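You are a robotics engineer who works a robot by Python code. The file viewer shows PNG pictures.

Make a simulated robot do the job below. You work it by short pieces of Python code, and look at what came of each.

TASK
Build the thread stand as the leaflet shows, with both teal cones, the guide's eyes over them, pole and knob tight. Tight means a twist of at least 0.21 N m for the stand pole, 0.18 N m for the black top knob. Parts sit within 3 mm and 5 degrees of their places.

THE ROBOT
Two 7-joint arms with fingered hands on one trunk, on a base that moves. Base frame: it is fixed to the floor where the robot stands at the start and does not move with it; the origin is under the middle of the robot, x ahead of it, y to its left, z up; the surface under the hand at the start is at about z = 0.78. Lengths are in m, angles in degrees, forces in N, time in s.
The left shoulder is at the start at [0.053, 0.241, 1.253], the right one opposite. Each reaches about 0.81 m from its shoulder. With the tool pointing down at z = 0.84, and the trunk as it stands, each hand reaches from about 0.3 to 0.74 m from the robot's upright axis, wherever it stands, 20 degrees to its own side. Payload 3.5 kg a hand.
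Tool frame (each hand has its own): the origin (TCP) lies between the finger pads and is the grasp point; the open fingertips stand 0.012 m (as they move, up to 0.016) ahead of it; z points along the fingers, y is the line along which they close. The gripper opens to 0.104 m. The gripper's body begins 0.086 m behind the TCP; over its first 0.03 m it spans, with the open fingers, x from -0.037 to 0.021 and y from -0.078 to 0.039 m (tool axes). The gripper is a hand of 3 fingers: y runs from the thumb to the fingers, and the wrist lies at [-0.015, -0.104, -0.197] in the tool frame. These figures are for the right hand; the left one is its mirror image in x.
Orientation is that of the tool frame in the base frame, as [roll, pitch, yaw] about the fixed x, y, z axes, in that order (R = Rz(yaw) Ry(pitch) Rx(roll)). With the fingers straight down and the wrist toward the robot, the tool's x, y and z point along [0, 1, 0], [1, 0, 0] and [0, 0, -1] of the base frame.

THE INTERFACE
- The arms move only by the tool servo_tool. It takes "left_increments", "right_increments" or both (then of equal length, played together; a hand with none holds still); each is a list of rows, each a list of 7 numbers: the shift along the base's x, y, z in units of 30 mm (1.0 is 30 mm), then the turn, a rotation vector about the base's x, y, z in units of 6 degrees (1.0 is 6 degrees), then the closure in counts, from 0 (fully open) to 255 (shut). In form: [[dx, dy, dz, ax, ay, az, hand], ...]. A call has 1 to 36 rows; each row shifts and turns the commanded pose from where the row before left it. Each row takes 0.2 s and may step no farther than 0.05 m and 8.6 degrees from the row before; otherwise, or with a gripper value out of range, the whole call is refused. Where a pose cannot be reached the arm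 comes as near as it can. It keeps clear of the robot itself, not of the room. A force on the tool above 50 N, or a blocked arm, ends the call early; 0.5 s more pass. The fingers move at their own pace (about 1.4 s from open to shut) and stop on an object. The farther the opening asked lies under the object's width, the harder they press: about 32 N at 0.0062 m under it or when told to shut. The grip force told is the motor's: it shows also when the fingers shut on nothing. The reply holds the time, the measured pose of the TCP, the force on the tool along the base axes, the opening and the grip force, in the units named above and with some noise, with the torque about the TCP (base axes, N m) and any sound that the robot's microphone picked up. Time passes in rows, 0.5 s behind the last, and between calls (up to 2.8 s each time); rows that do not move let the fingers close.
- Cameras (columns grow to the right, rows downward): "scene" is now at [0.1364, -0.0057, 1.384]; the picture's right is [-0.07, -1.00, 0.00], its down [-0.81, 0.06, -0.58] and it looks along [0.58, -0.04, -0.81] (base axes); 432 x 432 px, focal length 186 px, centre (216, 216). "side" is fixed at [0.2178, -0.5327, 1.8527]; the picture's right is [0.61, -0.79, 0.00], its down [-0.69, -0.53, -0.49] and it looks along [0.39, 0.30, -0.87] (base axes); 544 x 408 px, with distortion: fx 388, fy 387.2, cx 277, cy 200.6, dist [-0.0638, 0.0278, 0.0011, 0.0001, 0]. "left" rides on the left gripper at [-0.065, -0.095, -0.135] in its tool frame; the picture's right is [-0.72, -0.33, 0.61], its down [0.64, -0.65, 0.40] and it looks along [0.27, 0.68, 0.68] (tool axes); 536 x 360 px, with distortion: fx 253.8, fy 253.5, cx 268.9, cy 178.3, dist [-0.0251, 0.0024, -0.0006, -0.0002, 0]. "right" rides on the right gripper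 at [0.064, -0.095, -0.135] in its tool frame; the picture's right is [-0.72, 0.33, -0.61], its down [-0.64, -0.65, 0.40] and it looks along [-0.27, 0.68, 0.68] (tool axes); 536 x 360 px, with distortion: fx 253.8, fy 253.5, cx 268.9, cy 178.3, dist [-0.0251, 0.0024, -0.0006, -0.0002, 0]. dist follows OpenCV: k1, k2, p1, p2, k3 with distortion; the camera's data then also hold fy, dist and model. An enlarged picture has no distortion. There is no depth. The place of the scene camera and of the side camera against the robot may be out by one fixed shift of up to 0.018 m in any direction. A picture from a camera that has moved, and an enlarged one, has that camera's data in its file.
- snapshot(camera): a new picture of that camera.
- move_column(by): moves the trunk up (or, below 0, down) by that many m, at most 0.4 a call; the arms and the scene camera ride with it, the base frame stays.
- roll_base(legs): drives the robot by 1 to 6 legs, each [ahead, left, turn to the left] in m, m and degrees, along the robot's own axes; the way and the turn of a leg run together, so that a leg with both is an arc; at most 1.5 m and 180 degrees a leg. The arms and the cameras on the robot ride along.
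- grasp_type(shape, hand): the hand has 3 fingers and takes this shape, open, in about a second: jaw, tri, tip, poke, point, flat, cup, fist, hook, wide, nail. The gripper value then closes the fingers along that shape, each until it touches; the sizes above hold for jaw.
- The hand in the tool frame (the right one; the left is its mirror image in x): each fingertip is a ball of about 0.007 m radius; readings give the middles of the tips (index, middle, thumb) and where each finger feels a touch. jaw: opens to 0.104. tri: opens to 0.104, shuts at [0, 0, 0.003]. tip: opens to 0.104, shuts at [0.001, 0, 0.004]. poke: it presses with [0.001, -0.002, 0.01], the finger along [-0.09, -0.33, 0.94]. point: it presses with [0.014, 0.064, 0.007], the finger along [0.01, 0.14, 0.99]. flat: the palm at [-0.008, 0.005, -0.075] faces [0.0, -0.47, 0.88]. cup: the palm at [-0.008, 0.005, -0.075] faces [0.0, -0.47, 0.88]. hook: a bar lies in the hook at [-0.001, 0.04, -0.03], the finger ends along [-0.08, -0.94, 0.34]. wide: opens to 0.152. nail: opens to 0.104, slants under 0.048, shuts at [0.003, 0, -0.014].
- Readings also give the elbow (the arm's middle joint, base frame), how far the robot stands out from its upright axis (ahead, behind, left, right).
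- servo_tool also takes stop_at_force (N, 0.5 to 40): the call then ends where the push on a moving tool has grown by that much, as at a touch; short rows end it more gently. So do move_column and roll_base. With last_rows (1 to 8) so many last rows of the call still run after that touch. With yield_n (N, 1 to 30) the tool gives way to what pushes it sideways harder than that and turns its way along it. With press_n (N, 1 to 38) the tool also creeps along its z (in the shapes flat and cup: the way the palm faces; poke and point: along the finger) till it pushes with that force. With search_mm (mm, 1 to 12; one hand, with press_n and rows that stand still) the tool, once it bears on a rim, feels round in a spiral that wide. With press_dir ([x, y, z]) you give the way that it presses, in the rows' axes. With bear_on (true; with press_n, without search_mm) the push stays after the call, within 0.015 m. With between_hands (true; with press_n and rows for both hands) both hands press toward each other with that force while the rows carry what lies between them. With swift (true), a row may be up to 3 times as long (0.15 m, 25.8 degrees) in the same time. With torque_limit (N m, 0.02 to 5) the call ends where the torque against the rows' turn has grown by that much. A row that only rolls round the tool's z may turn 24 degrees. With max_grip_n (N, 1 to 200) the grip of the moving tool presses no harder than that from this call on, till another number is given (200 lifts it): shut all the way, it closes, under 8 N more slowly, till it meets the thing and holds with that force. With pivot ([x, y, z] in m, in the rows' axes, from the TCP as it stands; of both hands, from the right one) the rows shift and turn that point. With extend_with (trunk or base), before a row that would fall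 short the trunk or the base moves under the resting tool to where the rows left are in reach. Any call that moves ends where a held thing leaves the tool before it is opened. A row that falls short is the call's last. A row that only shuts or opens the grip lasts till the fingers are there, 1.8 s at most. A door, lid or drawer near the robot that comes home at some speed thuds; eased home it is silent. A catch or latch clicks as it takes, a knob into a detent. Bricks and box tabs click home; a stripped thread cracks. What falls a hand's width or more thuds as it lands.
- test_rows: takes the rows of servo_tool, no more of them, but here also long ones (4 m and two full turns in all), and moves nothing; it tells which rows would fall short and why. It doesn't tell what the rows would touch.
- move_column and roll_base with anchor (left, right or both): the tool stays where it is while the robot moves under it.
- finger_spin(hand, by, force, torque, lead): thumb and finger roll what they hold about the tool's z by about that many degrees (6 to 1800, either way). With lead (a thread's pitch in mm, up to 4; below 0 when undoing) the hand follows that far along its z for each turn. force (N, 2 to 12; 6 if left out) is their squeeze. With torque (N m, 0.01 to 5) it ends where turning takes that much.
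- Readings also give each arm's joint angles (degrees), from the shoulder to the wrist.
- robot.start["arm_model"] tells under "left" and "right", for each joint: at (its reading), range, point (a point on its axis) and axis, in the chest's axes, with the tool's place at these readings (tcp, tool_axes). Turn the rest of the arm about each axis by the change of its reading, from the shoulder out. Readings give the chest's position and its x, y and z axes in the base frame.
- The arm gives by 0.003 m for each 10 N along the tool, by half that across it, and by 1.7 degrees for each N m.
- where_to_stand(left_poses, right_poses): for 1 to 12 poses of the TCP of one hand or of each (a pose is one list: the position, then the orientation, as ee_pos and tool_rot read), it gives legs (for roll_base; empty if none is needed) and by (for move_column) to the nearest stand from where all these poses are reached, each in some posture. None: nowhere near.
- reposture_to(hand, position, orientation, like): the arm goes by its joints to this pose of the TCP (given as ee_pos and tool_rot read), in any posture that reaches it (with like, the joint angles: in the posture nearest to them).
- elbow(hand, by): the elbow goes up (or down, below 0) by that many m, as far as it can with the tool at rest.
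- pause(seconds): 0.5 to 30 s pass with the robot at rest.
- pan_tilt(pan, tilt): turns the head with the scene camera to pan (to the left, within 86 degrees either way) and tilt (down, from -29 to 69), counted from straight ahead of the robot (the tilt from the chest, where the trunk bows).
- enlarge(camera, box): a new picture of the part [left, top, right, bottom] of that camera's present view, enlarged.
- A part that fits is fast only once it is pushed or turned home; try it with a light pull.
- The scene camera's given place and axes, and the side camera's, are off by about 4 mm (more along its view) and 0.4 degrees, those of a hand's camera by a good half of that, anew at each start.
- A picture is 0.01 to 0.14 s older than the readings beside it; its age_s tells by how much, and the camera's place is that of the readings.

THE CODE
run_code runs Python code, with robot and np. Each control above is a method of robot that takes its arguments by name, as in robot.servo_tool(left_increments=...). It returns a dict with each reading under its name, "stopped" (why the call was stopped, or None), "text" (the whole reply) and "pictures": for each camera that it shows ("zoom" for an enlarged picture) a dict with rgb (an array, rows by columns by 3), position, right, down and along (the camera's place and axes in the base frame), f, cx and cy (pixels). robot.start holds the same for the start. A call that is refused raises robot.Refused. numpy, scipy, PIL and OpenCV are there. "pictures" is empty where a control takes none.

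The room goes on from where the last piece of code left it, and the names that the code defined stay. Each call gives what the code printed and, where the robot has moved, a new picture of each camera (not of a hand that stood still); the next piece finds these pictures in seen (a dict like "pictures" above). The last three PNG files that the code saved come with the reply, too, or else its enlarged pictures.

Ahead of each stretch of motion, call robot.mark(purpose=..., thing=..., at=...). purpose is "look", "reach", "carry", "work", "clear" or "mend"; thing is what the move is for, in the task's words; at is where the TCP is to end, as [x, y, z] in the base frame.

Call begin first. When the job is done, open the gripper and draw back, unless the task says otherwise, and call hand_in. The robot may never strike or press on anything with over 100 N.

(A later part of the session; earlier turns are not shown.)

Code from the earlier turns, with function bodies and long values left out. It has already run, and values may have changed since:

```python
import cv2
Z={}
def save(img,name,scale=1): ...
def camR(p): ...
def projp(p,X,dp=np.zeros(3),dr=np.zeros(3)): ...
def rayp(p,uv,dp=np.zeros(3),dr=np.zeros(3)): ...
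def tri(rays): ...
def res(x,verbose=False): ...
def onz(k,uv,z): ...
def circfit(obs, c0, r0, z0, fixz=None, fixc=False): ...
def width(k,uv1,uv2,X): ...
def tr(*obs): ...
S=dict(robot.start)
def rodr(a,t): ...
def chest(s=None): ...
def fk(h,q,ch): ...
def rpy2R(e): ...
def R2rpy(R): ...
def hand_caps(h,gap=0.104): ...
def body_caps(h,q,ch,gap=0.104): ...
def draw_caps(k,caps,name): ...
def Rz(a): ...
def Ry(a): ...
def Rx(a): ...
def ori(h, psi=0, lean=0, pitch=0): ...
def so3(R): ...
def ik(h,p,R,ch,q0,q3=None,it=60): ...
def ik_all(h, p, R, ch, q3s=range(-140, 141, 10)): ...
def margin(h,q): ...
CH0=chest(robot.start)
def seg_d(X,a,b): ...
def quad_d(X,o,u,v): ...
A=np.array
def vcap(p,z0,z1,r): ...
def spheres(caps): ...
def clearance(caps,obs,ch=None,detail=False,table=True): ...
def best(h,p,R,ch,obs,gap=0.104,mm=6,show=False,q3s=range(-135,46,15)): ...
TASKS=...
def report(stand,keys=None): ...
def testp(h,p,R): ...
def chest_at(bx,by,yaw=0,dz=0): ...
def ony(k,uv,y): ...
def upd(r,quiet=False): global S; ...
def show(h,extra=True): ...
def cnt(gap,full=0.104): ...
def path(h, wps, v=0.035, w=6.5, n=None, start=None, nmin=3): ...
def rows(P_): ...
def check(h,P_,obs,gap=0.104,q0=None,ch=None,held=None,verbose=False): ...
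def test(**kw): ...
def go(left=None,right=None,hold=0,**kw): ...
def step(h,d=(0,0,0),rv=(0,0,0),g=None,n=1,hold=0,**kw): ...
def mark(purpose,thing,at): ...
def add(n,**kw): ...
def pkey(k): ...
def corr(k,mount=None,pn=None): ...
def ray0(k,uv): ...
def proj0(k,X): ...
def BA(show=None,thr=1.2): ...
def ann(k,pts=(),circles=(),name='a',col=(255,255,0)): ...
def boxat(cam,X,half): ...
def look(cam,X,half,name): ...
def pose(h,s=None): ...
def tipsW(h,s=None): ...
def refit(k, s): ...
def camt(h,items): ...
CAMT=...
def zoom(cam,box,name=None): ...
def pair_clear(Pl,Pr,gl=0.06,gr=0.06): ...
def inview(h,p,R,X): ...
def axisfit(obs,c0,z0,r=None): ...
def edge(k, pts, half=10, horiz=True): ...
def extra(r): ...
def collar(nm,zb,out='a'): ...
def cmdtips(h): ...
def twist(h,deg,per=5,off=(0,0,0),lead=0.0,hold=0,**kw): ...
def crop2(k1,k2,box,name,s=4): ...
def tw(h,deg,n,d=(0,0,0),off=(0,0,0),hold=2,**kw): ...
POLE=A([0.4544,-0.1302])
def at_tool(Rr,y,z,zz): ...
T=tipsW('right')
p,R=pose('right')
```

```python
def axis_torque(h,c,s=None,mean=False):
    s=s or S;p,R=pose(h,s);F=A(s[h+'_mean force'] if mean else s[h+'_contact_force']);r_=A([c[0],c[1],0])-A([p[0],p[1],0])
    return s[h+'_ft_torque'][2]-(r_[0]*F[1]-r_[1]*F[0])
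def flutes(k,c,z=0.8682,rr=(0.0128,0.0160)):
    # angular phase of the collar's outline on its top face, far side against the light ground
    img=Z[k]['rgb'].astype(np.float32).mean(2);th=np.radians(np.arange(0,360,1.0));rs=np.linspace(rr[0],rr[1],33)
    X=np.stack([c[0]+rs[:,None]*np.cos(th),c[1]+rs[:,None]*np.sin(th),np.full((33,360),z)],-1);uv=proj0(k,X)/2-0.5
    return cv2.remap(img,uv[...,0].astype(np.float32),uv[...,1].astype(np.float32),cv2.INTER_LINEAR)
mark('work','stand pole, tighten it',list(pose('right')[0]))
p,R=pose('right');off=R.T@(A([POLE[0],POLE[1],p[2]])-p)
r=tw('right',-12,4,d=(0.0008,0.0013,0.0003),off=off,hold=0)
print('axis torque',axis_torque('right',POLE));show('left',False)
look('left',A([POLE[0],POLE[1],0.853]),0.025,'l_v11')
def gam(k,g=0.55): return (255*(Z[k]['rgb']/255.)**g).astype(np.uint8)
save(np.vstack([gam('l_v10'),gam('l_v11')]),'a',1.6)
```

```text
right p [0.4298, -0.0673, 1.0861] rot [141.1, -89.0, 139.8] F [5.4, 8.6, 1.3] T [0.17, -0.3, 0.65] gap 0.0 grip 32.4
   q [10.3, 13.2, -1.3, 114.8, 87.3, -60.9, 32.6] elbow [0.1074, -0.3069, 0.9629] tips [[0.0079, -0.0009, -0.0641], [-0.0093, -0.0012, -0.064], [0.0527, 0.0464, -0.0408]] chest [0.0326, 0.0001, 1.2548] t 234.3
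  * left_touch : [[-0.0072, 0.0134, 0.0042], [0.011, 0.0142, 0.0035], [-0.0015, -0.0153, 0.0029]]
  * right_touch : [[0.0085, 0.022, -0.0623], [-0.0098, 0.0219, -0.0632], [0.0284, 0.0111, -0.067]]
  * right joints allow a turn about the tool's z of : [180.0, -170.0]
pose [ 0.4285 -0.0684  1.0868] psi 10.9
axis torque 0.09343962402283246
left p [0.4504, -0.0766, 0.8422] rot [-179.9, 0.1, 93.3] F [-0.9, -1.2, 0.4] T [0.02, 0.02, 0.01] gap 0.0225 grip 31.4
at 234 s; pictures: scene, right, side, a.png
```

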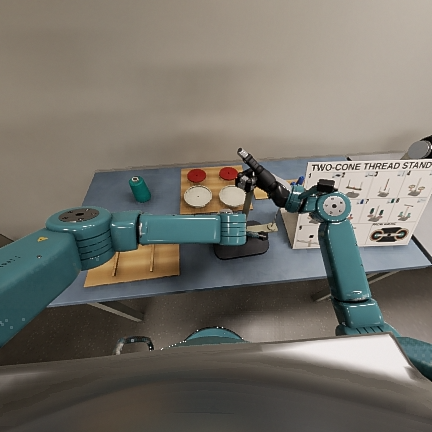

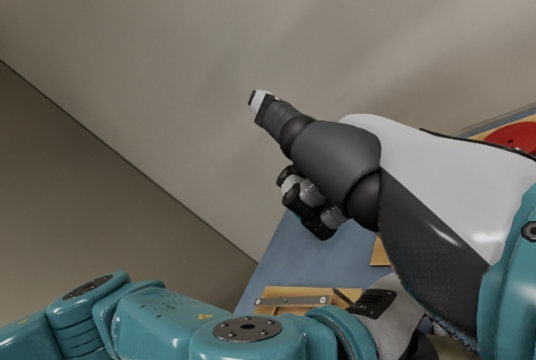

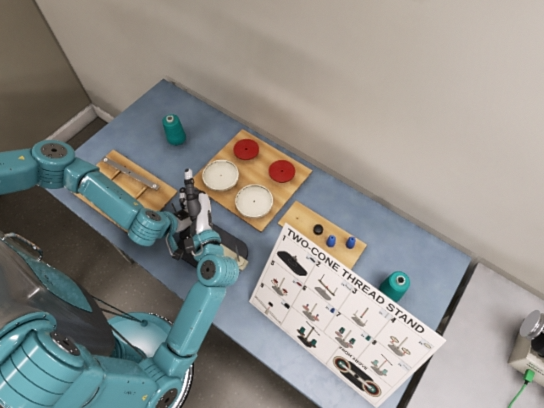

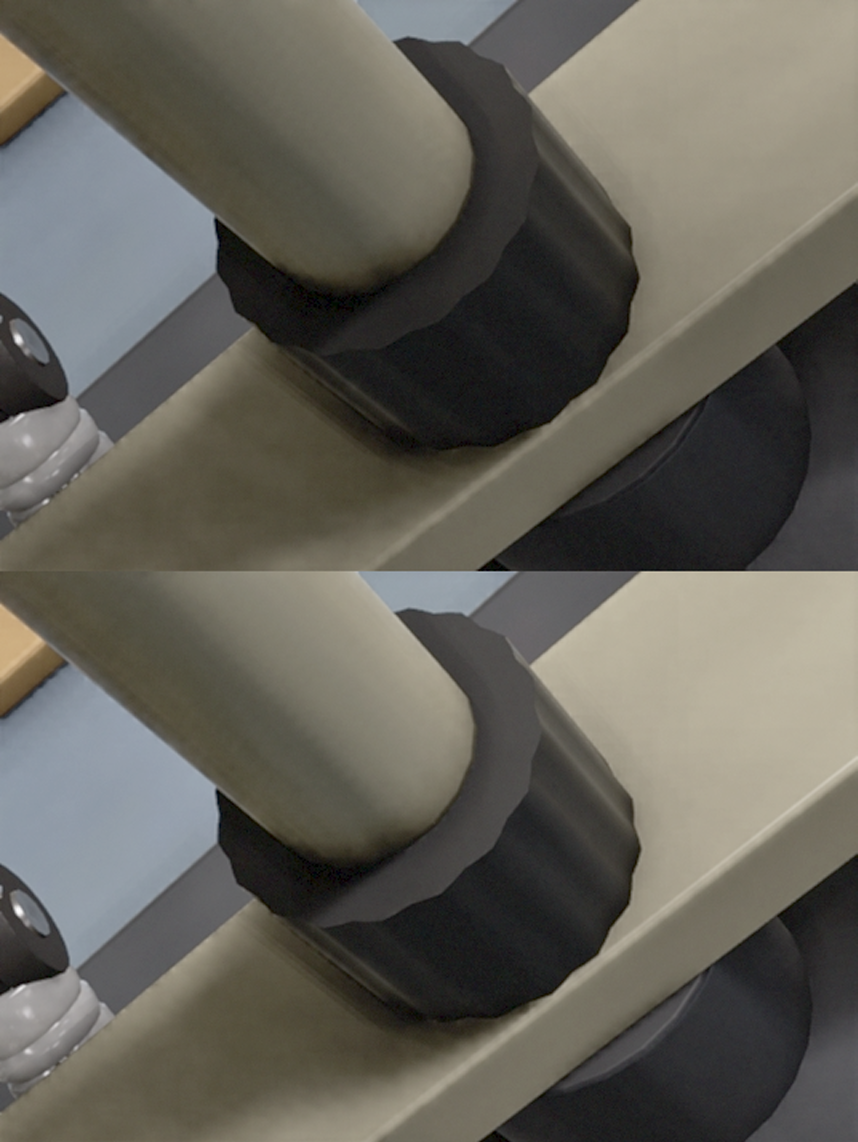

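```python
p,R=pose('right');off=R.T@(A([POLE[0],POLE[1],p[2]])-p);print(off)
r=tw('right',-9,3,d=(0.0014,0.0021,0.0003),off=off,hold=2)
print('axis torque',axis_torque('right',POLE),axis_torque('right',POLE,mean=True));show('left',False)
look('left',A([POLE[0],POLE[1],0.853]),0.025,'l_v12')
save(np.vstack([gam('l_v11'),gam('l_v12')]),'a',1.6)
T=tipsW('right')
look('scene',A([POLE[0],POLE[1],1.08]),0.05,'h_v12');save(gam('h_v12',0.6),'c',2)
```

```text
[-0.0009  0.0138 -0.0656]
right p [0.4398, -0.0645, 1.0873] rot [116.3, -89.2, 155.2] F [1.3, 3.2, 3.4] T [0.23, -0.38, 0.4] gap 0.0 grip 32.1
   q [6.6, 13.5, -4.1, 119.7, 78.1, -50.2, 38.4] elbow [0.0882, -0.3088, 0.9583] tips [[0.0083, -0.0009, -0.0647], [-0.0096, -0.0024, -0.0664], [0.0541, 0.0464, -0.0411]] chest [0.0323, -0.0005, 1.2548] t 235.3
  * left_mean force : [0.45, -0.43, 0.42]
  * left_touch : [[-0.0074, 0.0151, 0.0043], [0.0107, 0.0142, 0.0026], [-0.0006, -0.0151, 0.0029]]
  * right_mean force : [1.52, 2.91, 3.8]
  * right_touch : [[0.0089, 0.0025, -0.0649], [-0.0104, 0.0208, -0.0628], [0.0274, 0.0091, -0.0666]]
  * right joints allow a turn about the tool's z of : [180.0, -190.0]
pose [ 0.4394 -0.065   1.0868] psi 1.6
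axis torque 0.2671336855704226 0.2571471155616536
left p [0.4506, -0.0767, 0.8422] rot [-179.9, 0.0, 93.3] F [1.1, 0.7, 0.6] T [-0.04, 0.02, -0.01] gap 0.0225 grip 32.0
at 235 s; pictures: scene, right, side, a.png, c.png
```

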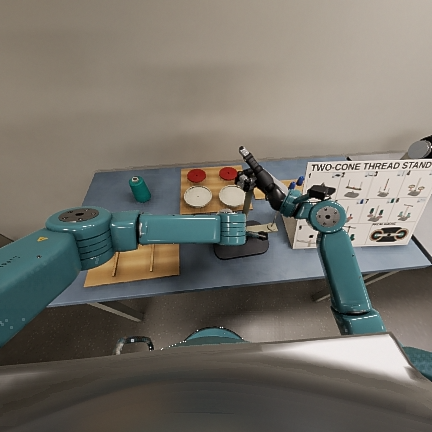

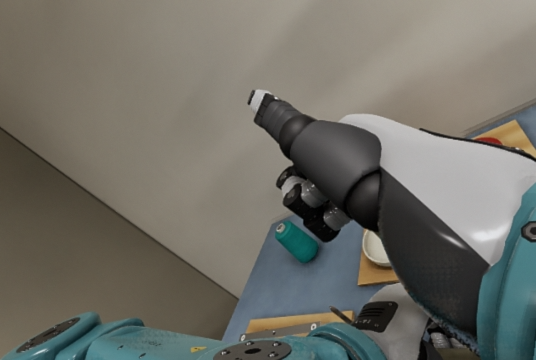

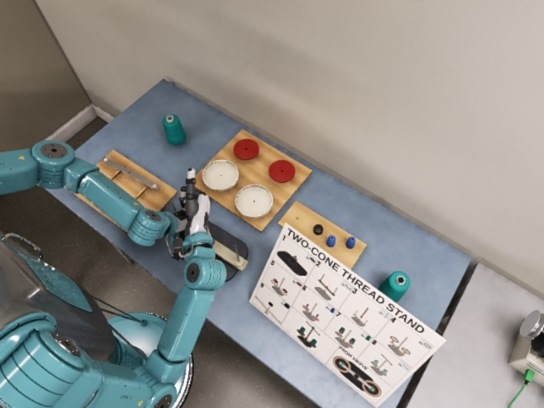

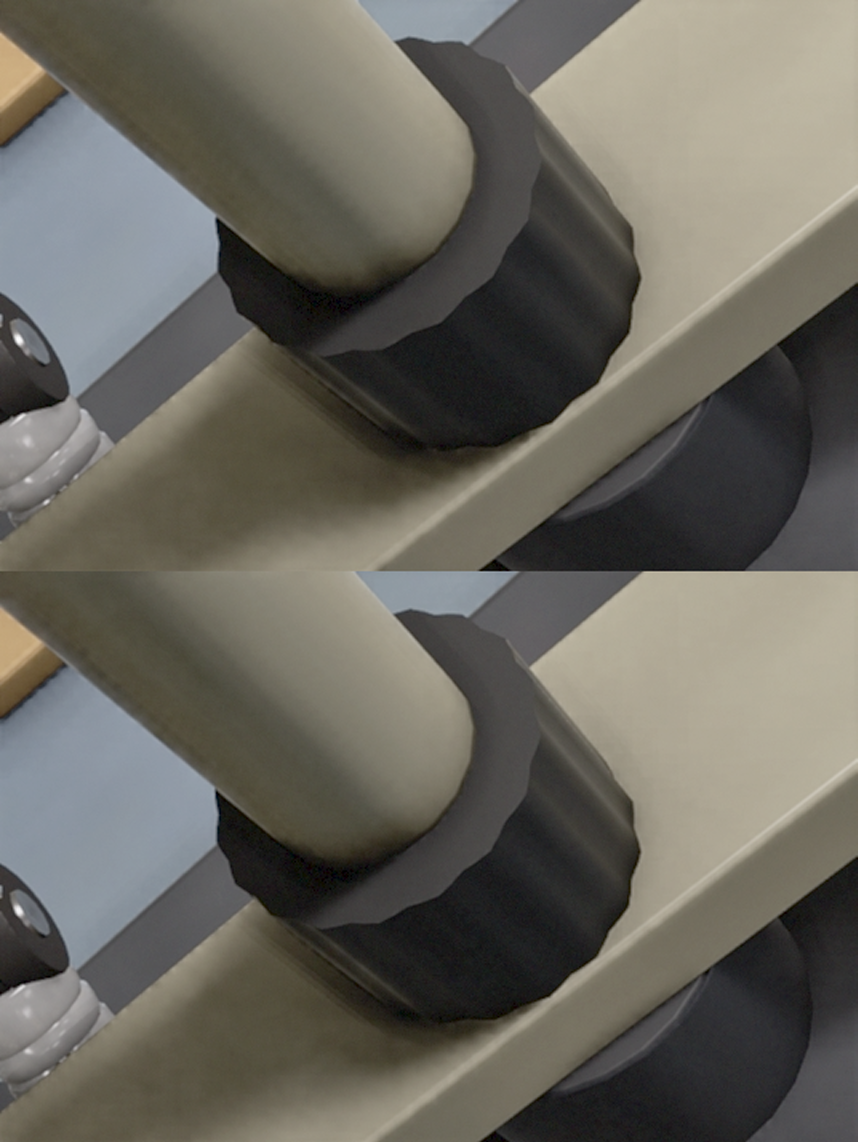

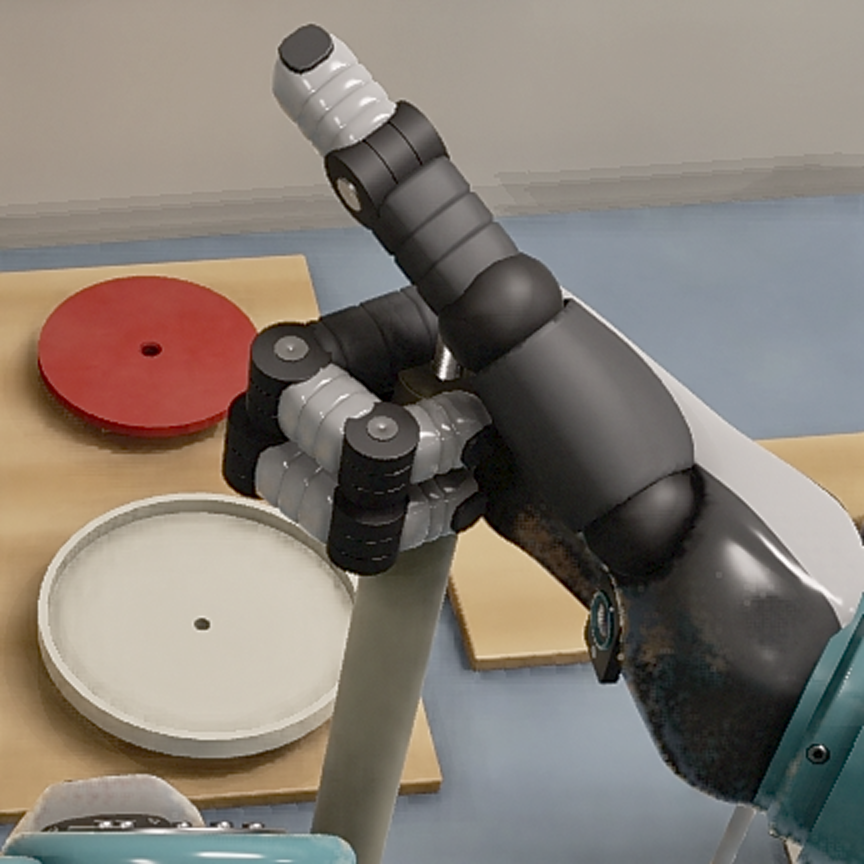

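```python
p,R=pose('right');off=R.T@(A([POLE[0],POLE[1],p[2]])-p);print(off)
r=tw('right',-9,3,d=(0.0003,0.0006,0.0003),off=off,hold=3)
print('axis torque',axis_torque('right',POLE),axis_torque('right',POLE,mean=True));show('left',False)
look('left',A([POLE[0],POLE[1],0.853]),0.025,'l_v13')
save(np.vstack([gam('l_v10'),gam('l_v13')]),'a',1.6)
def outline(k,ctr=(285,148),a0=-60,a1=120):
    # radius of the collar's dark outline about a picture point, by angle
    img=cv2.GaussianBlur(Z[k]['rgb'].astype(np.float32).mean(2),(0,0),0.8);out=[]
    for a in np.radians(np.arange(a0,a1,0.5)):
        t=np.arange(60,150,0.25);v=cv2.remap(img,(ctr[0]+t*np.cos(a)).astype(np.float32)[None],(ctr[1]+t*np.sin(a)).astype(np.float32)[None],cv2.INTER_CUBIC)[0]
        g=np.gradient(np.log(v+8));i=g.argmax();w=np.clip(g[max(i-6,0):i+7],0,None);out.append((t[max(i-6,0):i+7]*w).sum()/w.sum())
    return A(out)
from scipy.ndimage import gaussian_filter1d as gf
def phase(k1,k2,**kw):
    a,b=outline(k1,**kw),outline(k2,**kw);a=gf(a,1)-gf(a,10);b=gf(b,1)-gf(b,10);n=len(a);sh=np.arange(-16,17)
    c=[np.sum(a[30:n-30]*b[30+s:n-30+s]) for s in sh];i=int(np.argmax(c));i=min(max(i,1),len(c)-2)
    return 0.5*(sh[i]+0.5*(c[i-1]-c[i+1])/(c[i-1]-2*c[i]+c[i+1]))
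for k in ['l_v4','l_v11','l_v12','l_v13']: print(k,phase('l_v10',k,ctr=(300,180),a0=-35,a1=110))
```

```text
[-0.0006  0.0132 -0.0656]
right p [0.4519, -0.0627, 1.0884] rot [70.8, -89.3, -168.2] F [1.5, 4.2, -2.3] T [0.63, -0.54, 0.38] gap 0.0 grip 32.0
   q [3.5, 12.6, -7.1, 123.7, 65.1, -41.2, 47.2] elbow [0.0756, -0.303, 0.9576] tips [[0.0077, -0.0023, -0.0666], [-0.0096, -0.0024, -0.0664], [0.0541, 0.0464, -0.0411]] chest [0.0333, 0.0003, 1.2545] t 236.6
  * left_mean force : [0.19, -0.85, 0.04]
  * left_touch : [[-0.0068, 0.0139, 0.0043], [0.0096, 0.0145, 0.0028], [0.0006, -0.0156, 0.0029]]
  * right_mean force : [1.17, 3.77, -2.29]
  * right_touch : [[0.0075, 0.0023, -0.0656], [-0.01, 0.0209, -0.0638], [0.0273, 0.0095, -0.068]]
  * right joints allow a turn about the tool's z of : [130.0, -10.0]
pose [ 0.4512 -0.0625  1.0874] psi -7.5
axis torque 0.26476413254664505 0.28851354701673837
left p [0.4507, -0.0766, 0.8422] rot [-179.9, 0.0, 93.4] F [0.8, -0.9, 0.4] T [-0.01, 0.0, 0.01] gap 0.0225 grip 31.7
l_v4 6.780515887799876
l_v11 0.1627636013619952
l_v12 0.20816694387016926
l_v13 1.6896255017152941
at 237 s; pictures: scene, right, side, a.png
```

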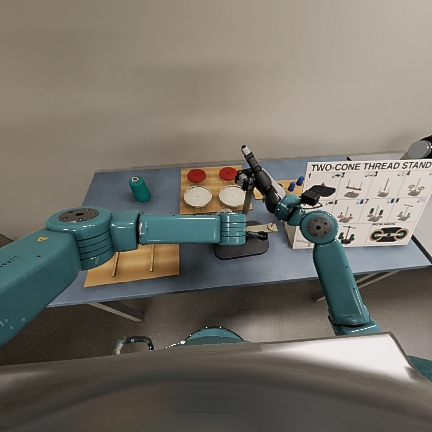

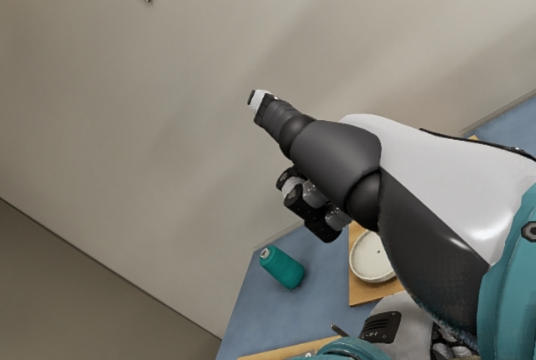

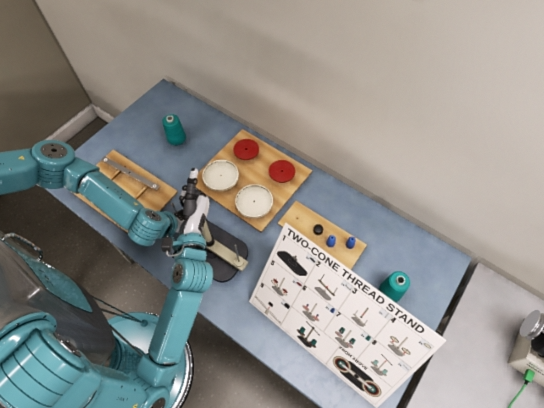

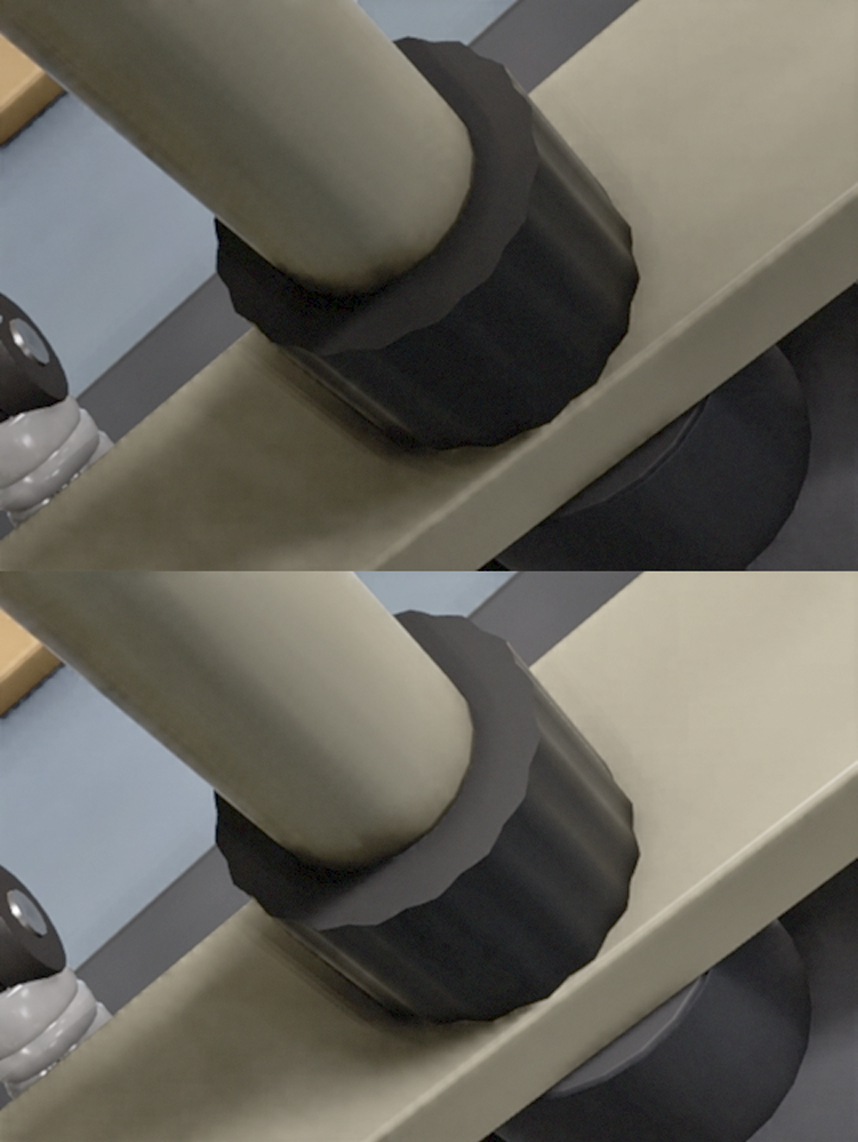

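```python
import inspect
a=robot.snapshot(camera='scene')['pictures']['scene'];save(a,'a',2)
b=robot.snapshot(camera='side')['pictures']['side'];save(b,'b',2)
p=look('scene',A([0.4544,-0.11,1.08]),40,'h_tmp');save(p,'c',2)
```

```text
at 237 s; pictures: a.png, b.png, c.png
```

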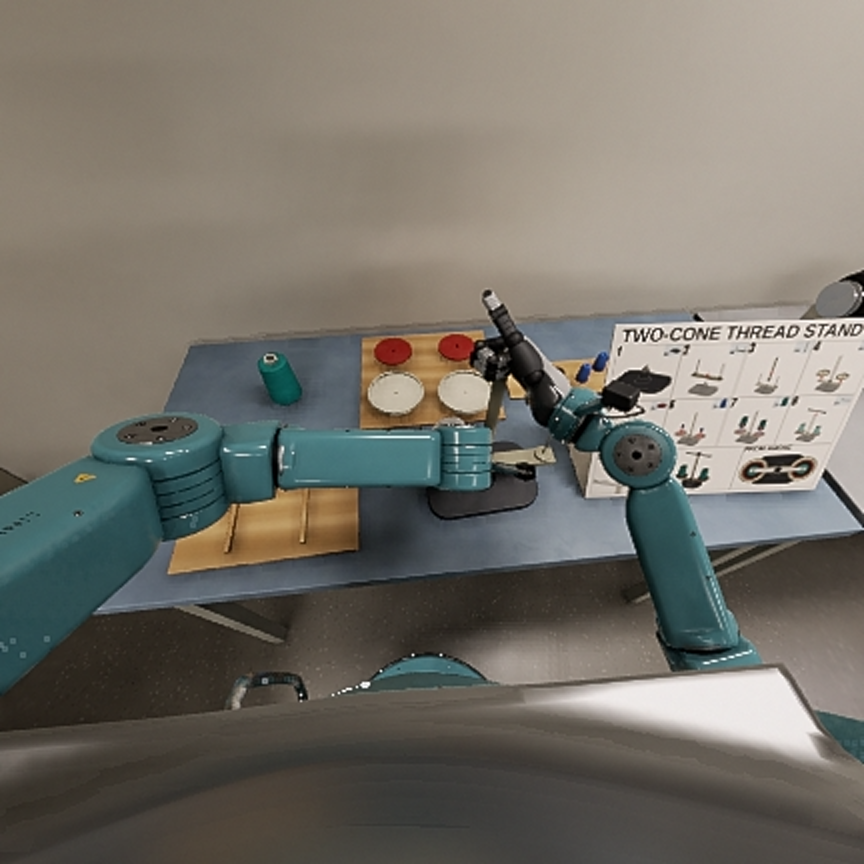

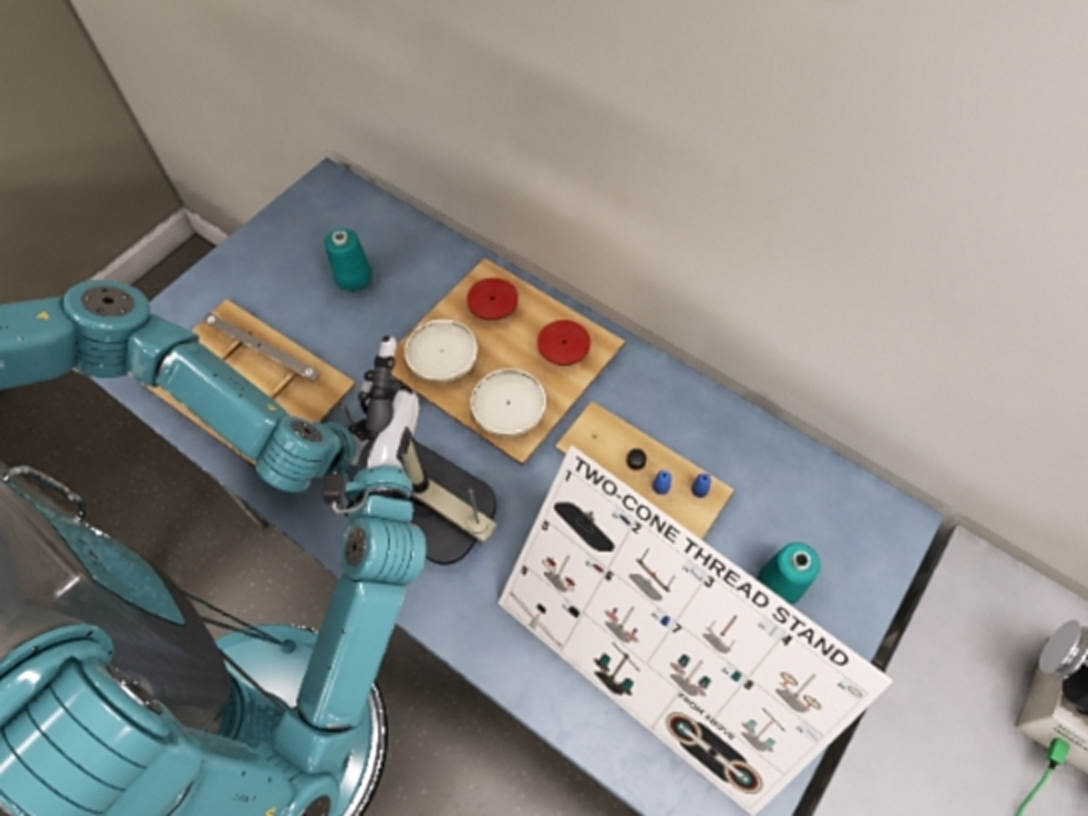

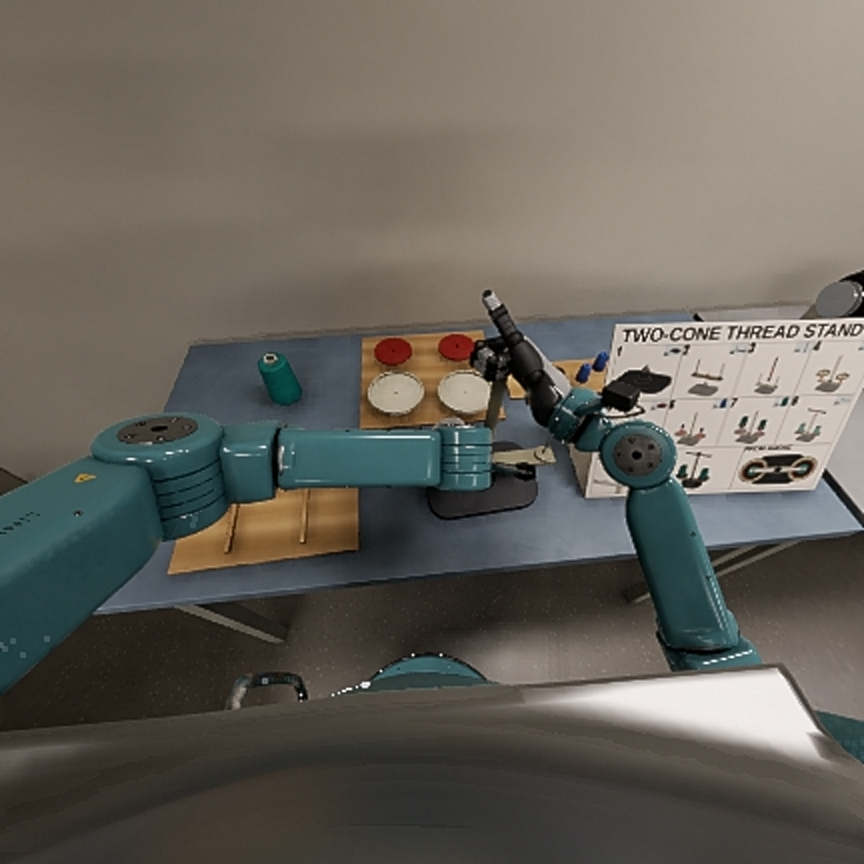

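```python
p,R=pose('right');print(p,R.round(3))
print('pole in tool',(A([0.4544,-0.1302,p[2]])-p)@R)
mark('clear','stand pole',[0.44,-0.16,1.1])
r=step('right',g=0,n=1)
print(S['right_touch']);show('left')
p,R=pose('right');print('pole in tool',(A([0.4544,-0.1302,p[2]])-p)@R)
a=look('right',A([0.4544,-0.1302,1.08]),0.09,'r_tmp');save(a,'a',2)
a=look('scene',A([0.4544,-0.11,1.08]),0.10,'h_tmp');save(a,'b',2)
a=look('side',A([0.4544,-0.11,1.08]),0.10,'s_tmp');save(a,'c',2)
```

```text
[ 0.4512 -0.0625  1.0874] [[-0.011  0.991  0.13 ]
 [-0.003 -0.13   0.992]
 [ 1.     0.011  0.004]]
pole in tool [ 0.0002  0.012  -0.0667]
right p [0.4501, -0.0642, 1.0898] rot [98.2, -89.0, 163.9] F [-2.8, -2.4, 2.9] T [-0.19, -0.07, -0.24] gap 0.0398 grip 0.0
   q [3.4, 12.5, -6.9, 124.2, 64.3, -41.2, 47.4] elbow [0.0756, -0.303, 0.9576] tips [[0.009, 0.0332, -0.0158], [-0.0104, 0.0371, -0.0099], [0.0486, 0.0485, -0.0422]] chest [0.033, 0.0001, 1.2548] t 238.4
  * left_mean force : [0.81, 0.2, -0.21]
  * left_touch : [[-0.0066, 0.0149, 0.0039], [0.0103, 0.0151, 0.0024], [-0.0008, -0.0153, 0.0029]]
  * right_mean force : [-2.23, -1.77, 1.72]
  * right_touch : [None, None, [0.0255, 0.0115, -0.066]]
  * right joints allow a turn about the tool's z of : [130.0, -10.0]
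[None, None, [0.0255, 0.0115, -0.066]]
left p [0.4505, -0.0767, 0.8422] rot [-180.0, 0.0, 93.5] F [0.7, 0.8, -0.6] T [0.02, 0.02, 0.08] gap 0.0225 grip 32.5
   q [65.3, -1.6, -97.1, 82.0, 23.6, -83.4, 96.7] elbow [0.3149, 0.2026, 1.1011] tips [[-0.0071, 0.0174, 0.0044], [0.0097, 0.018, 0.003], [0.0003, -0.0203, 0.003]] chest [0.033, 0.0001, 1.2548] t 238.4
pole in tool [-0.0003  0.0129 -0.0651]
at 238 s; pictures: scene, right, side, a.png, b.png, c.png
```

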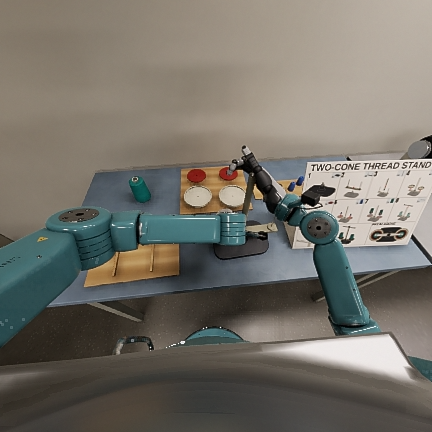

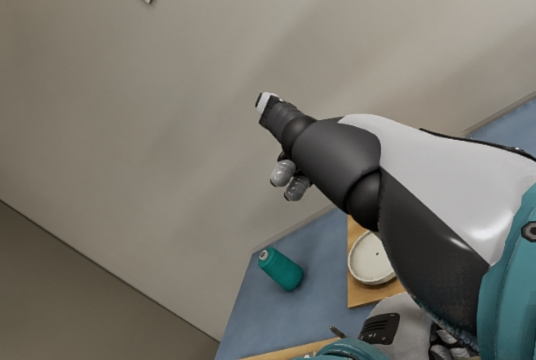

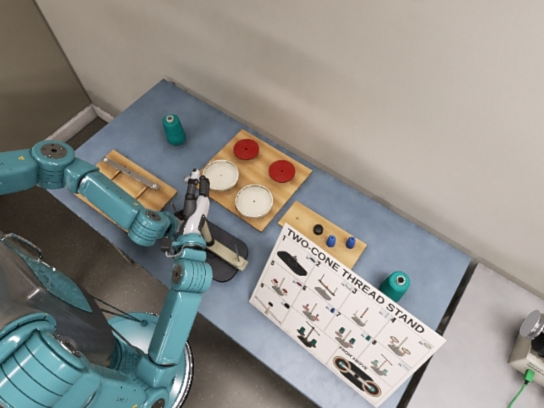

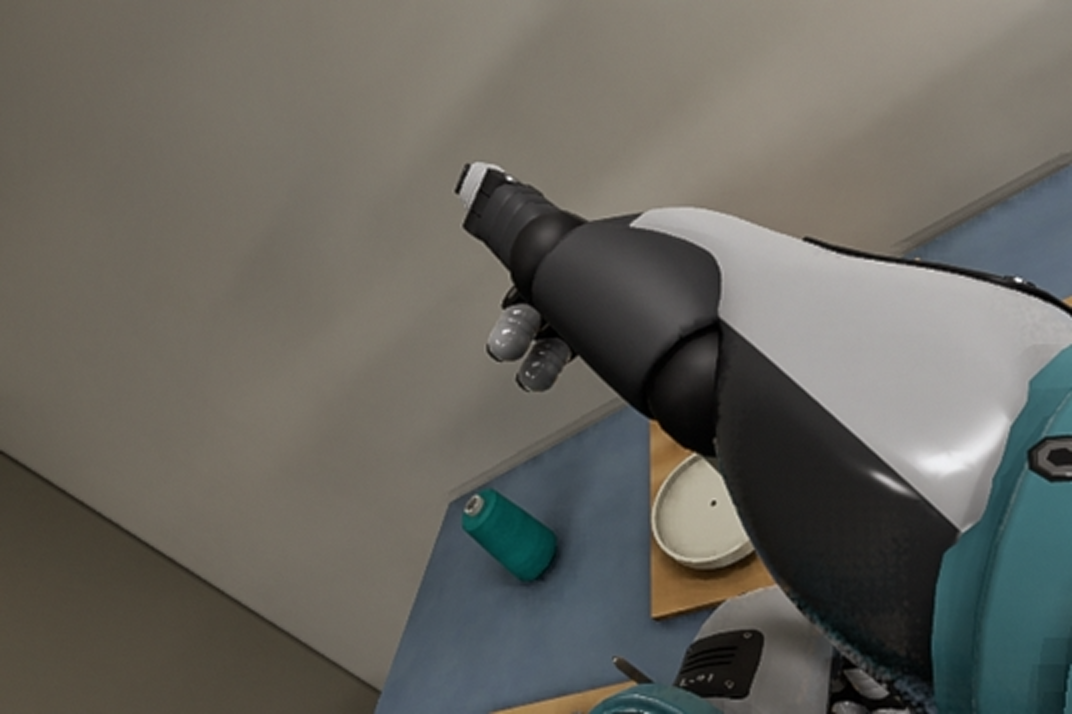

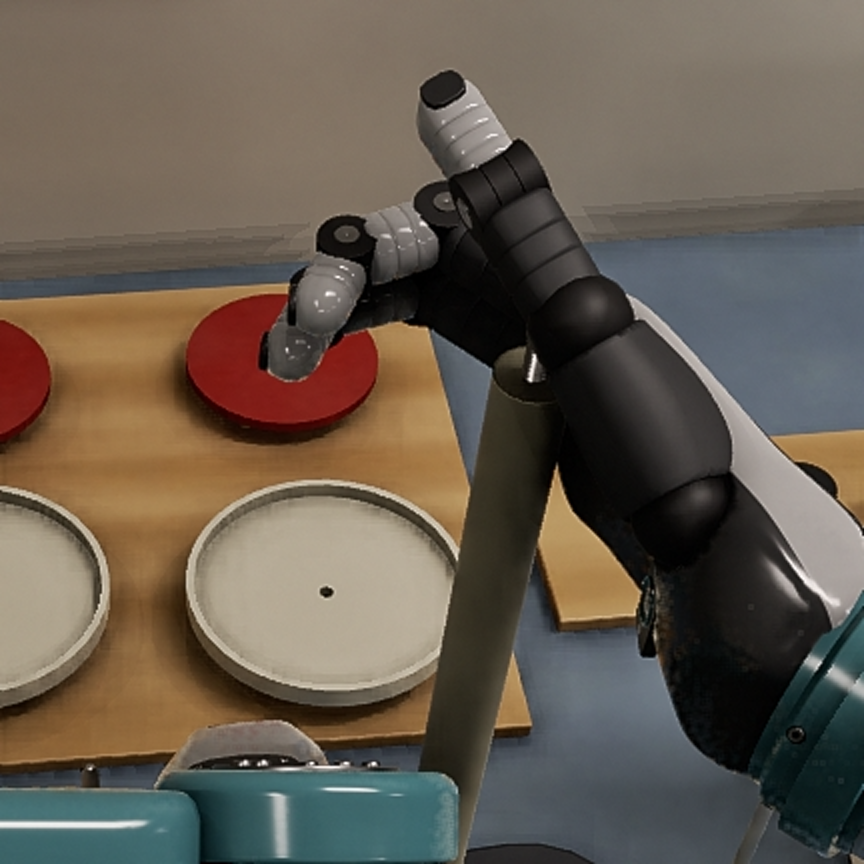

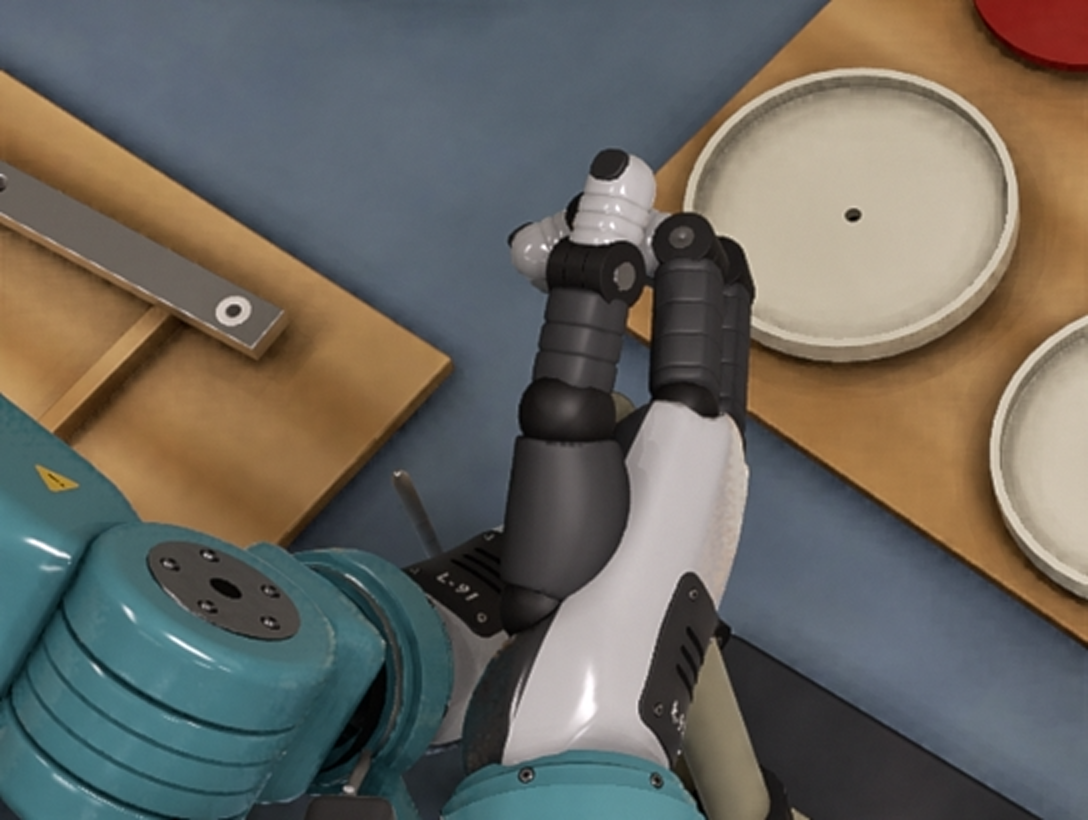

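```python
for k,v in TASKS.items(): print(k,v)
print(CH0, CAMT)
print(robot.start['arm_model']['left'])
```

```text
barpick ('left', [0.404, 0.22, 0.806], [8], 0, 0, ['coneL', 'sp0L', 'sp0R'], 0.04)
barput ('left', [0.451, -0.133, 0.842], [6], 0, 0, ['pole0'], 0.04)
polepick ('right', [0.6915, -0.2655, 1.02], range(-30, 91, 30), 0, 0, [], 0.03)
poleput ('right', [0.451, -0.133, 1.1], range(-30, 91, 30), 0, 0, ['spL', 'spR'], 0.03)
trayL_l ('left', [0.658, 0.017, 0.808], range(-90, 31, 30), 22, 0, ['pole', 'spL', 'spR', 'coneL', 'coneR'], 0.13)
trayR_l ('left', [0.65, -0.129, 0.808], range(-90, 31, 30), 22, 0, ['pole', 'spL', 'spR', 'coneL', 'coneR'], 0.13)
trayR_r ('right', [0.65, -0.129, 0.808], range(-60, 91, 30), 22, 0, ['pole', 'spL', 'spR', 'coneL', 'coneR'], 0.13)
feltL_l ('left', [0.792, 0.022, 0.8], range(-90, 31, 30), 20, 0, ['pole', 'spL', 'spR', 'coneL', 'coneR'], 0.1)
feltR_l ('left', [0.795, -0.127, 0.8], range(-90, 31, 30), 20, 0, ['pole', 'spL', 'spR', 'coneL', 'coneR'], 0.1)
feltR_r ('right', [0.795, -0.127, 0.8], range(-60, 91, 30), 20, 0, ['pole', 'spL', 'spR', 'coneL', 'coneR'], 0.1)
spL_l ('left', [np.float64(0.4397741517310964), np.float64(-0.029292817249253464), 0.862], range(-90, 61, 30), 22, 0, ['pole', 'spR'], 0.13)
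spR_l ('left', [np.float64(0.46202584826890364), np.float64(-0.2375071827507465), 0.862], range(0, 61, 15), 22, 0, ['pole', 'spL'], 0.13)
spR_r ('right', [np.float64(0.46202584826890364), np.float64(-0.2375071827507465), 0.862], range(-45, 46, 15), 22, 0, ['pole', 'spL'], 0.13)
trayR_ln ('left', [0.65, -0.129, 0.808], range(-90, 31, 30), -25, 0, ['pole', 'spL', 'spR', 'coneL', 'coneR'], 0.13)
spR_ln ('left', [np.float64(0.46202584826890364), np.float64(-0.2375071827507465), 0.862], range(-45, 46, 15), -25, 0, ['pole', 'spL'], 0.13)
spR_l0 ('left', [np.float64(0.46202584826890364), np.float64(-0.2375071827507465), 0.89], range(-30, 61, 15), 0, 0, ['pole', 'spL'], 0.1)
plug1_r ('right', [0.684, -0.3935, 0.813], range(-90, 121, 30), 0, 0, ['pole', 'spR', 'coneR'], 0.04)
plug2_r ('right', [0.715, -0.442, 0.813], range(-90, 121, 30), 0, 0, ['pole', 'spR', 'coneR'], 0.04)
knob_r ('right', [0.694, -0.34, 0.797], range(-90, 121, 30), 0, 0, ['pole', 'spR'], 0.045)
coneR_r ('right', [0.6646, -0.61, 0.865], range(-90, 121, 30), 0, 0, ['pole', 'spR'], 0.08)
plug1_l ('left', [0.684, -0.3935, 0.813], range(-120, 31, 30), 0, 0, ['pole', 'spR', 'spL', 'coneR'], 0.04)
plug2_l ('left', [0.715, -0.442, 0.813], range(-120, 31, 30), 0, 0, ['pole', 'spR', 'spL', 'coneR'], 0.04)
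spL_r0 ('right', [np.float64(0.4397741517310964), np.float64(-0.029292817249253464), 0.89], range(-30, 61, 30), 0, 0, ['pole', 'spR'], 0.04)
spR_r0 ('right', [np.float64(0.46202584826890364), np.float64(-0.2375071827507465), 0.89], range(-30, 91, 30), 0, 0, ['pole', 'spL'], 0.04)
feltL_l0 ('left', [0.792, 0.022, 0.802], range(-60, 31, 30), 0, 0, ['pole', 'spL', 'spR', 'coneL', 'coneR'], 0.1)
feltR_l0 ('left', [0.795, -0.127, 0.802], range(-60, 31, 30), 0, 0, ['pole', 'spL', 'spR', 'coneL', 'coneR'], 0.1)
spL_l0 ('left', [np.float64(0.4397741517310964), np.float64(-0.029292817249253464), 0.89], range(-60, 61, 30), 0, 0, ['pole', 'spR'], 0.1)
coneL_l ('left', [0.6885, 0.2543, 0.865], range(-60, 61, 30), 0, 0, ['pole'], 0.08)
guide_l ('left', [0.4834, 0.2606, 0.804], [8], 0, 0, ['pole'], 0.04)
(array([ 0.0342, -0.0001,  1.2547]), array([[ 0.9958,  0.    ,  0.0917],
       [ 0.    ,  1.    ,  0.    ],
       [-0.0917,  0.    ,  0.9958]])) {'left': (array([-0.0643, -0.0959, -0.1344]), array([[-0.7189,  0.6407,  0.2695],
       [-0.3258, -0.6532,  0.6835],
       [ 0.614 ,  0.4036,  0.6783]])), 'right': (array([ 0.0644, -0.095 , -0.1347]), array([[-0.7178, -0.6425, -0.2684],
       [ 0.3276, -0.6517,  0.6841],
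       [-0.6144,  0.4031,  0.6782]]))}
{'at': [94.55, 10.57, -58.67, 101.07, 54.19, -115.17, 71.68], 'range': [[-66.0, 170.0], [-23.0, 147.0], [-147.0, 147.0], [2.0, 144.0], [-164.0, 164.0], [-115.0, 115.0], [-172.0, 172.0]], 'point': [[0.02, 0.1735, 0.0], [0.02, 0.2405, 0.0], [0.1087, 0.2571, 0.0071], [0.3188, 0.2717, 0.0388], [0.3404, 0.1957, 0.089], [0.3261, 0.0331, 0.1848], [0.3631, 0.0331, 0.1441]], 'axis': [[0.0, -1.0, 0.0], [-0.0794, 0.0, 0.9968], [-0.9799, -0.1835, -0.0781], [0.1629, -0.5112, -0.8439], [0.0753, 0.8593, -0.506], [-0.7025, -0.3144, -0.6385], [-0.6725, -0.0002, 0.7401]], 'slides': [False, False, False, False, False, False, False], 'tcp': [0.4482, 0.018, -0.0021], 'tool_axes': [[-0.0002, 1.0, 0.0001], [0.9958, 0.0002, 0.0917], [0.0917, 0.0001, -0.9958]]}
at 238 s; pictures: none, as the robot has not moved
```

```python
SPL=A([0.448,-0.0256]);SPR=A([0.4605,-0.2345]);POLE=A([0.4544,-0.1302])
for k in list(TASKS):
    t=list(TASKS[k])
    if k.startswith('spL'): t[1]=[SPL[0],SPL[1],t[1][2]]
    if k.startswith('spR'): t[1]=[SPR[0],SPR[1],t[1][2]]
    TASKS[k]=tuple(t)
keys=['trayL_l','spL_l','trayR_l','spR_l','trayR_r','spR_r','feltL_l','feltR_l','feltR_r','feltL_l0','feltR_l0']
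import time;t0=time.time()
for st in [(0.0056,-0.001,0,0),(0.04,-0.185,-30,0),(0.10,-0.08,0,0),(0.12,-0.02,0,0),(0.10,-0.12,-10,0)]:
    report(st,keys);print(time.time()-t0)
```

```text
STAND (0.0056, -0.001, 0, 0)
   trayL_l  30:53(spL/wrist)
   spL_l  -90:15(pole/mid2) -60:28(pole/idx2) -30:64(pole/idx2) 0:100(pole/idx2) 30:65(pole/cam) 60:14(pole/cam)
   trayR_l 
   spR_l 
   trayR_r  -60:-32(pole/fore) -30:4(pole/fore) 0:26(spR/fore)
   spR_r  -45:10(leafF/mid1) -30:17(leafF/mid1) -15:16(leafF/backM) 0:19(leafF/backM) 15:17(leafF/backM) 30:13(leafF/backM) 45:4(leafF/flange)
   feltL_l 
   feltR_l 
   feltR_r 
   feltL_l0 
   feltR_l0 
0.9075207710266113
STAND (0.04, -0.185, -30, 0)
   trayL_l  -60:60(table/th1) -30:60(table/th1) 0:60(table/th1) 30:53(spL/wrist)
   spL_l  -90:15(pole/mid2) -60:28(pole/idx2) -30:64(pole/idx2) 0:100(pole/idx2)
   trayR_l  -60:60(table/th1) -30:60(table/th1) 0:51(spL/wrist) 30:10(pole/wrist)
   spR_l  0:17(pole/flange) 15:31(pole/backM) 30:31(pole/backM) 45:10(pole/elbow) 60:11(leafF/th2)
   trayR_r 
   spR_r  -45:10(leafF/mid1) -30:17(leafF/mid1) -15:16(leafF/backM) 0:19(leafF/backM) 15:17(leafF/backM) 30:13(leafF/backM) 45:4(leafF/flange)
   feltL_l  0:18(wall/mid1) 30:27(wall/idx1)
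   feltR_l  0:19(wall/mid1) 30:29(wall/idx1)
   feltR_r 
   feltL_l0  -30:21(wall/mid1) 0:18(wall/mid1) 30:22(wall/idx1)
   feltR_l0  -30:22(wall/mid1) 0:20(wall/mid1) 30:16(pole/upper)
2.5519859790802
STAND (0.1, -0.08, 0, 0)
   trayL_l  -30:60(table/th1) 0:60(table/th1) 30:53(spL/wrist)
   spL_l  -90:15(pole/mid2) -60:28(pole/idx2) -30:64(pole/idx2) 0:72(self/wrist) 30:38(self/wrist) 60:14(pole/cam)
   trayR_l  -30:60(table/th1) 0:50(spL/fore) 30:10(pole/wrist)
   spR_l  0:17(pole/flange) 15:31(pole/backM) 30:31(pole/backM)
   trayR_r  -60:-4(pole/fore) -30:9(pole/wrist) 0:6(leafB/fore) 30:-10(leafF/fore)
   spR_r  -45:10(leafF/mid1) -30:17(leafF/mid1) -15:16(leafF/backM) 0:19(leafF/backM) 15:17(leafF/backM) 30:13(leafF/backM) 45:4(leafF/flange)
   feltL_l 
   feltR_l 
   feltR_r 
   feltL_l0 
   feltR_l0 
3.779752731323242
STAND (0.12, -0.02, 0, 0)
   trayL_l  -30:60(table/th1) 0:60(table/th1) 30:53(spL/wrist)
   spL_l  -90:15(pole/mid2) -60:28(pole/idx2) -30:64(pole/idx2) 0:47(self/wrist) 30:18(self/wrist) 60:-72(self/elbow)
   trayR_l  -30:60(table/th1) 0:50(spL/fore) 30:10(pole/wrist)
   spR_l  0:17(pole/flange)
   trayR_r  -60:2(pole/fore) -30:9(pole/wrist) 0:6(leafB/fore) 30:-7(leafF/fore) 60:25(spR/elbow)
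   spR_r  -45:10(leafF/mid1) -30:17(leafF/mid1) -15:16(leafF/backM) 0:19(leafF/backM) 15:17(leafF/backM) 30:13(leafF/backM) 45:4(leafF/flange)
   feltL_l 
   feltR_l 
   feltR_r  -30:31(wall/idx2)
   feltL_l0 
   feltR_l0 
4.942585229873657
STAND (0.1, -0.12, -10, 0)
   trayL_l  -60:60(table/th1) -30:60(table/th1) 0:60(table/th1) 30:53(spL/wrist)
   spL_l  -90:15(pole/mid2) -60:28(pole/idx2) -30:64(pole/idx2) 0:73(self/cam) 30:26(self/wrist) 60:14(pole/cam)
   trayR_l  -60:60(table/th1) -30:60(table/th1) 0:51(spL/wrist) 30:10(pole/wrist)
   spR_l  0:17(pole/flange) 15:31(pole/backM) 30:31(pole/backM) 45:-42(self/elbow)
   trayR_r  -30:9(pole/wrist) 0:15(leafF/fore) 30:-6(leafF/fore)
   spR_r  -45:10(leafF/mid1) -30:17(leafF/mid1) -15:16(leafF/backM) 0:19(leafF/backM) 15:17(leafF/backM) 30:13(leafF/backM) 45:4(leafF/flange)
   feltL_l  0:18(wall/mid1) 30:27(wall/idx1)
   feltR_l 
   feltR_r 
   feltL_l0  -30:21(wall/mid1) 0:18(wall/mid1) 30:22(wall/idx1)
   feltR_l0 
6.369362831115723
at 238 s; pictures: none, as the robot has not moved
```

```python
p,R=pose('right');yh,zh=R[:,1],R[:,2]
def rp(y,z,up): 
    q=A([POLE[0],POLE[1],p[2]+up])-y*yh-z*zh;q[2]=p[2]+up;return q
wps=[(rp(0.008,-0.052,0.003),None,0),(rp(0.002,-0.035,0.010),None,0),(rp(-0.002,-0.01,0.028),None,0),(rp(0.004,0.03,0.05),None,0),(A([0.41,-0.23,1.16]),None,0)]
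Pr=path('right',wps,v=0.016)
check('right',Pr,['spR','spL'],gap=0.05)
test(right=Pr)
for a in Pr: print(a[0].round(3),((A([POLE[0],POLE[1],a[0][2]])-a[0])@R).round(3))
```

```text
rows 15 min clearance ((0.1, 'self', 'elbow'), 0, True) ik fails [] end q [ -3.  30.  25. 129.  97. -54.  46.] elbow [ 0.042 -0.4    0.996]
every row is in reach
[ 0.451 -0.064  1.09 ] [-0.     0.013 -0.065]
[ 0.452 -0.068  1.09 ] [-0.     0.011 -0.061]
[ 0.454 -0.079  1.093] [-0.     0.007 -0.05 ]
[ 0.457 -0.093  1.098] [-0.     0.003 -0.037]
[ 0.458 -0.105  1.106] [-0.     0.    -0.025]
[ 0.458 -0.117  1.115] [ 0.    -0.002 -0.013]
[ 0.457 -0.13   1.123] [ 0.    -0.002 -0.001]
[ 0.453 -0.142  1.131] [ 0.    -0.     0.012]
[ 0.448 -0.155  1.137] [-0.     0.003  0.025]
[ 0.443 -0.167  1.143] [-0.     0.006  0.038]
[ 0.438 -0.18   1.147] [-0.     0.01   0.051]
[ 0.432 -0.193  1.152] [-0.     0.014  0.065]
[ 0.425 -0.205  1.155] [-0.     0.019  0.079]
[ 0.417 -0.218  1.158] [-0.     0.024  0.092]
[ 0.412 -0.227  1.16 ] [-0.     0.029  0.102]
[ 0.41 -0.23  1.16] [-0.     0.03   0.105]
at 238 s; pictures: scene, side
```

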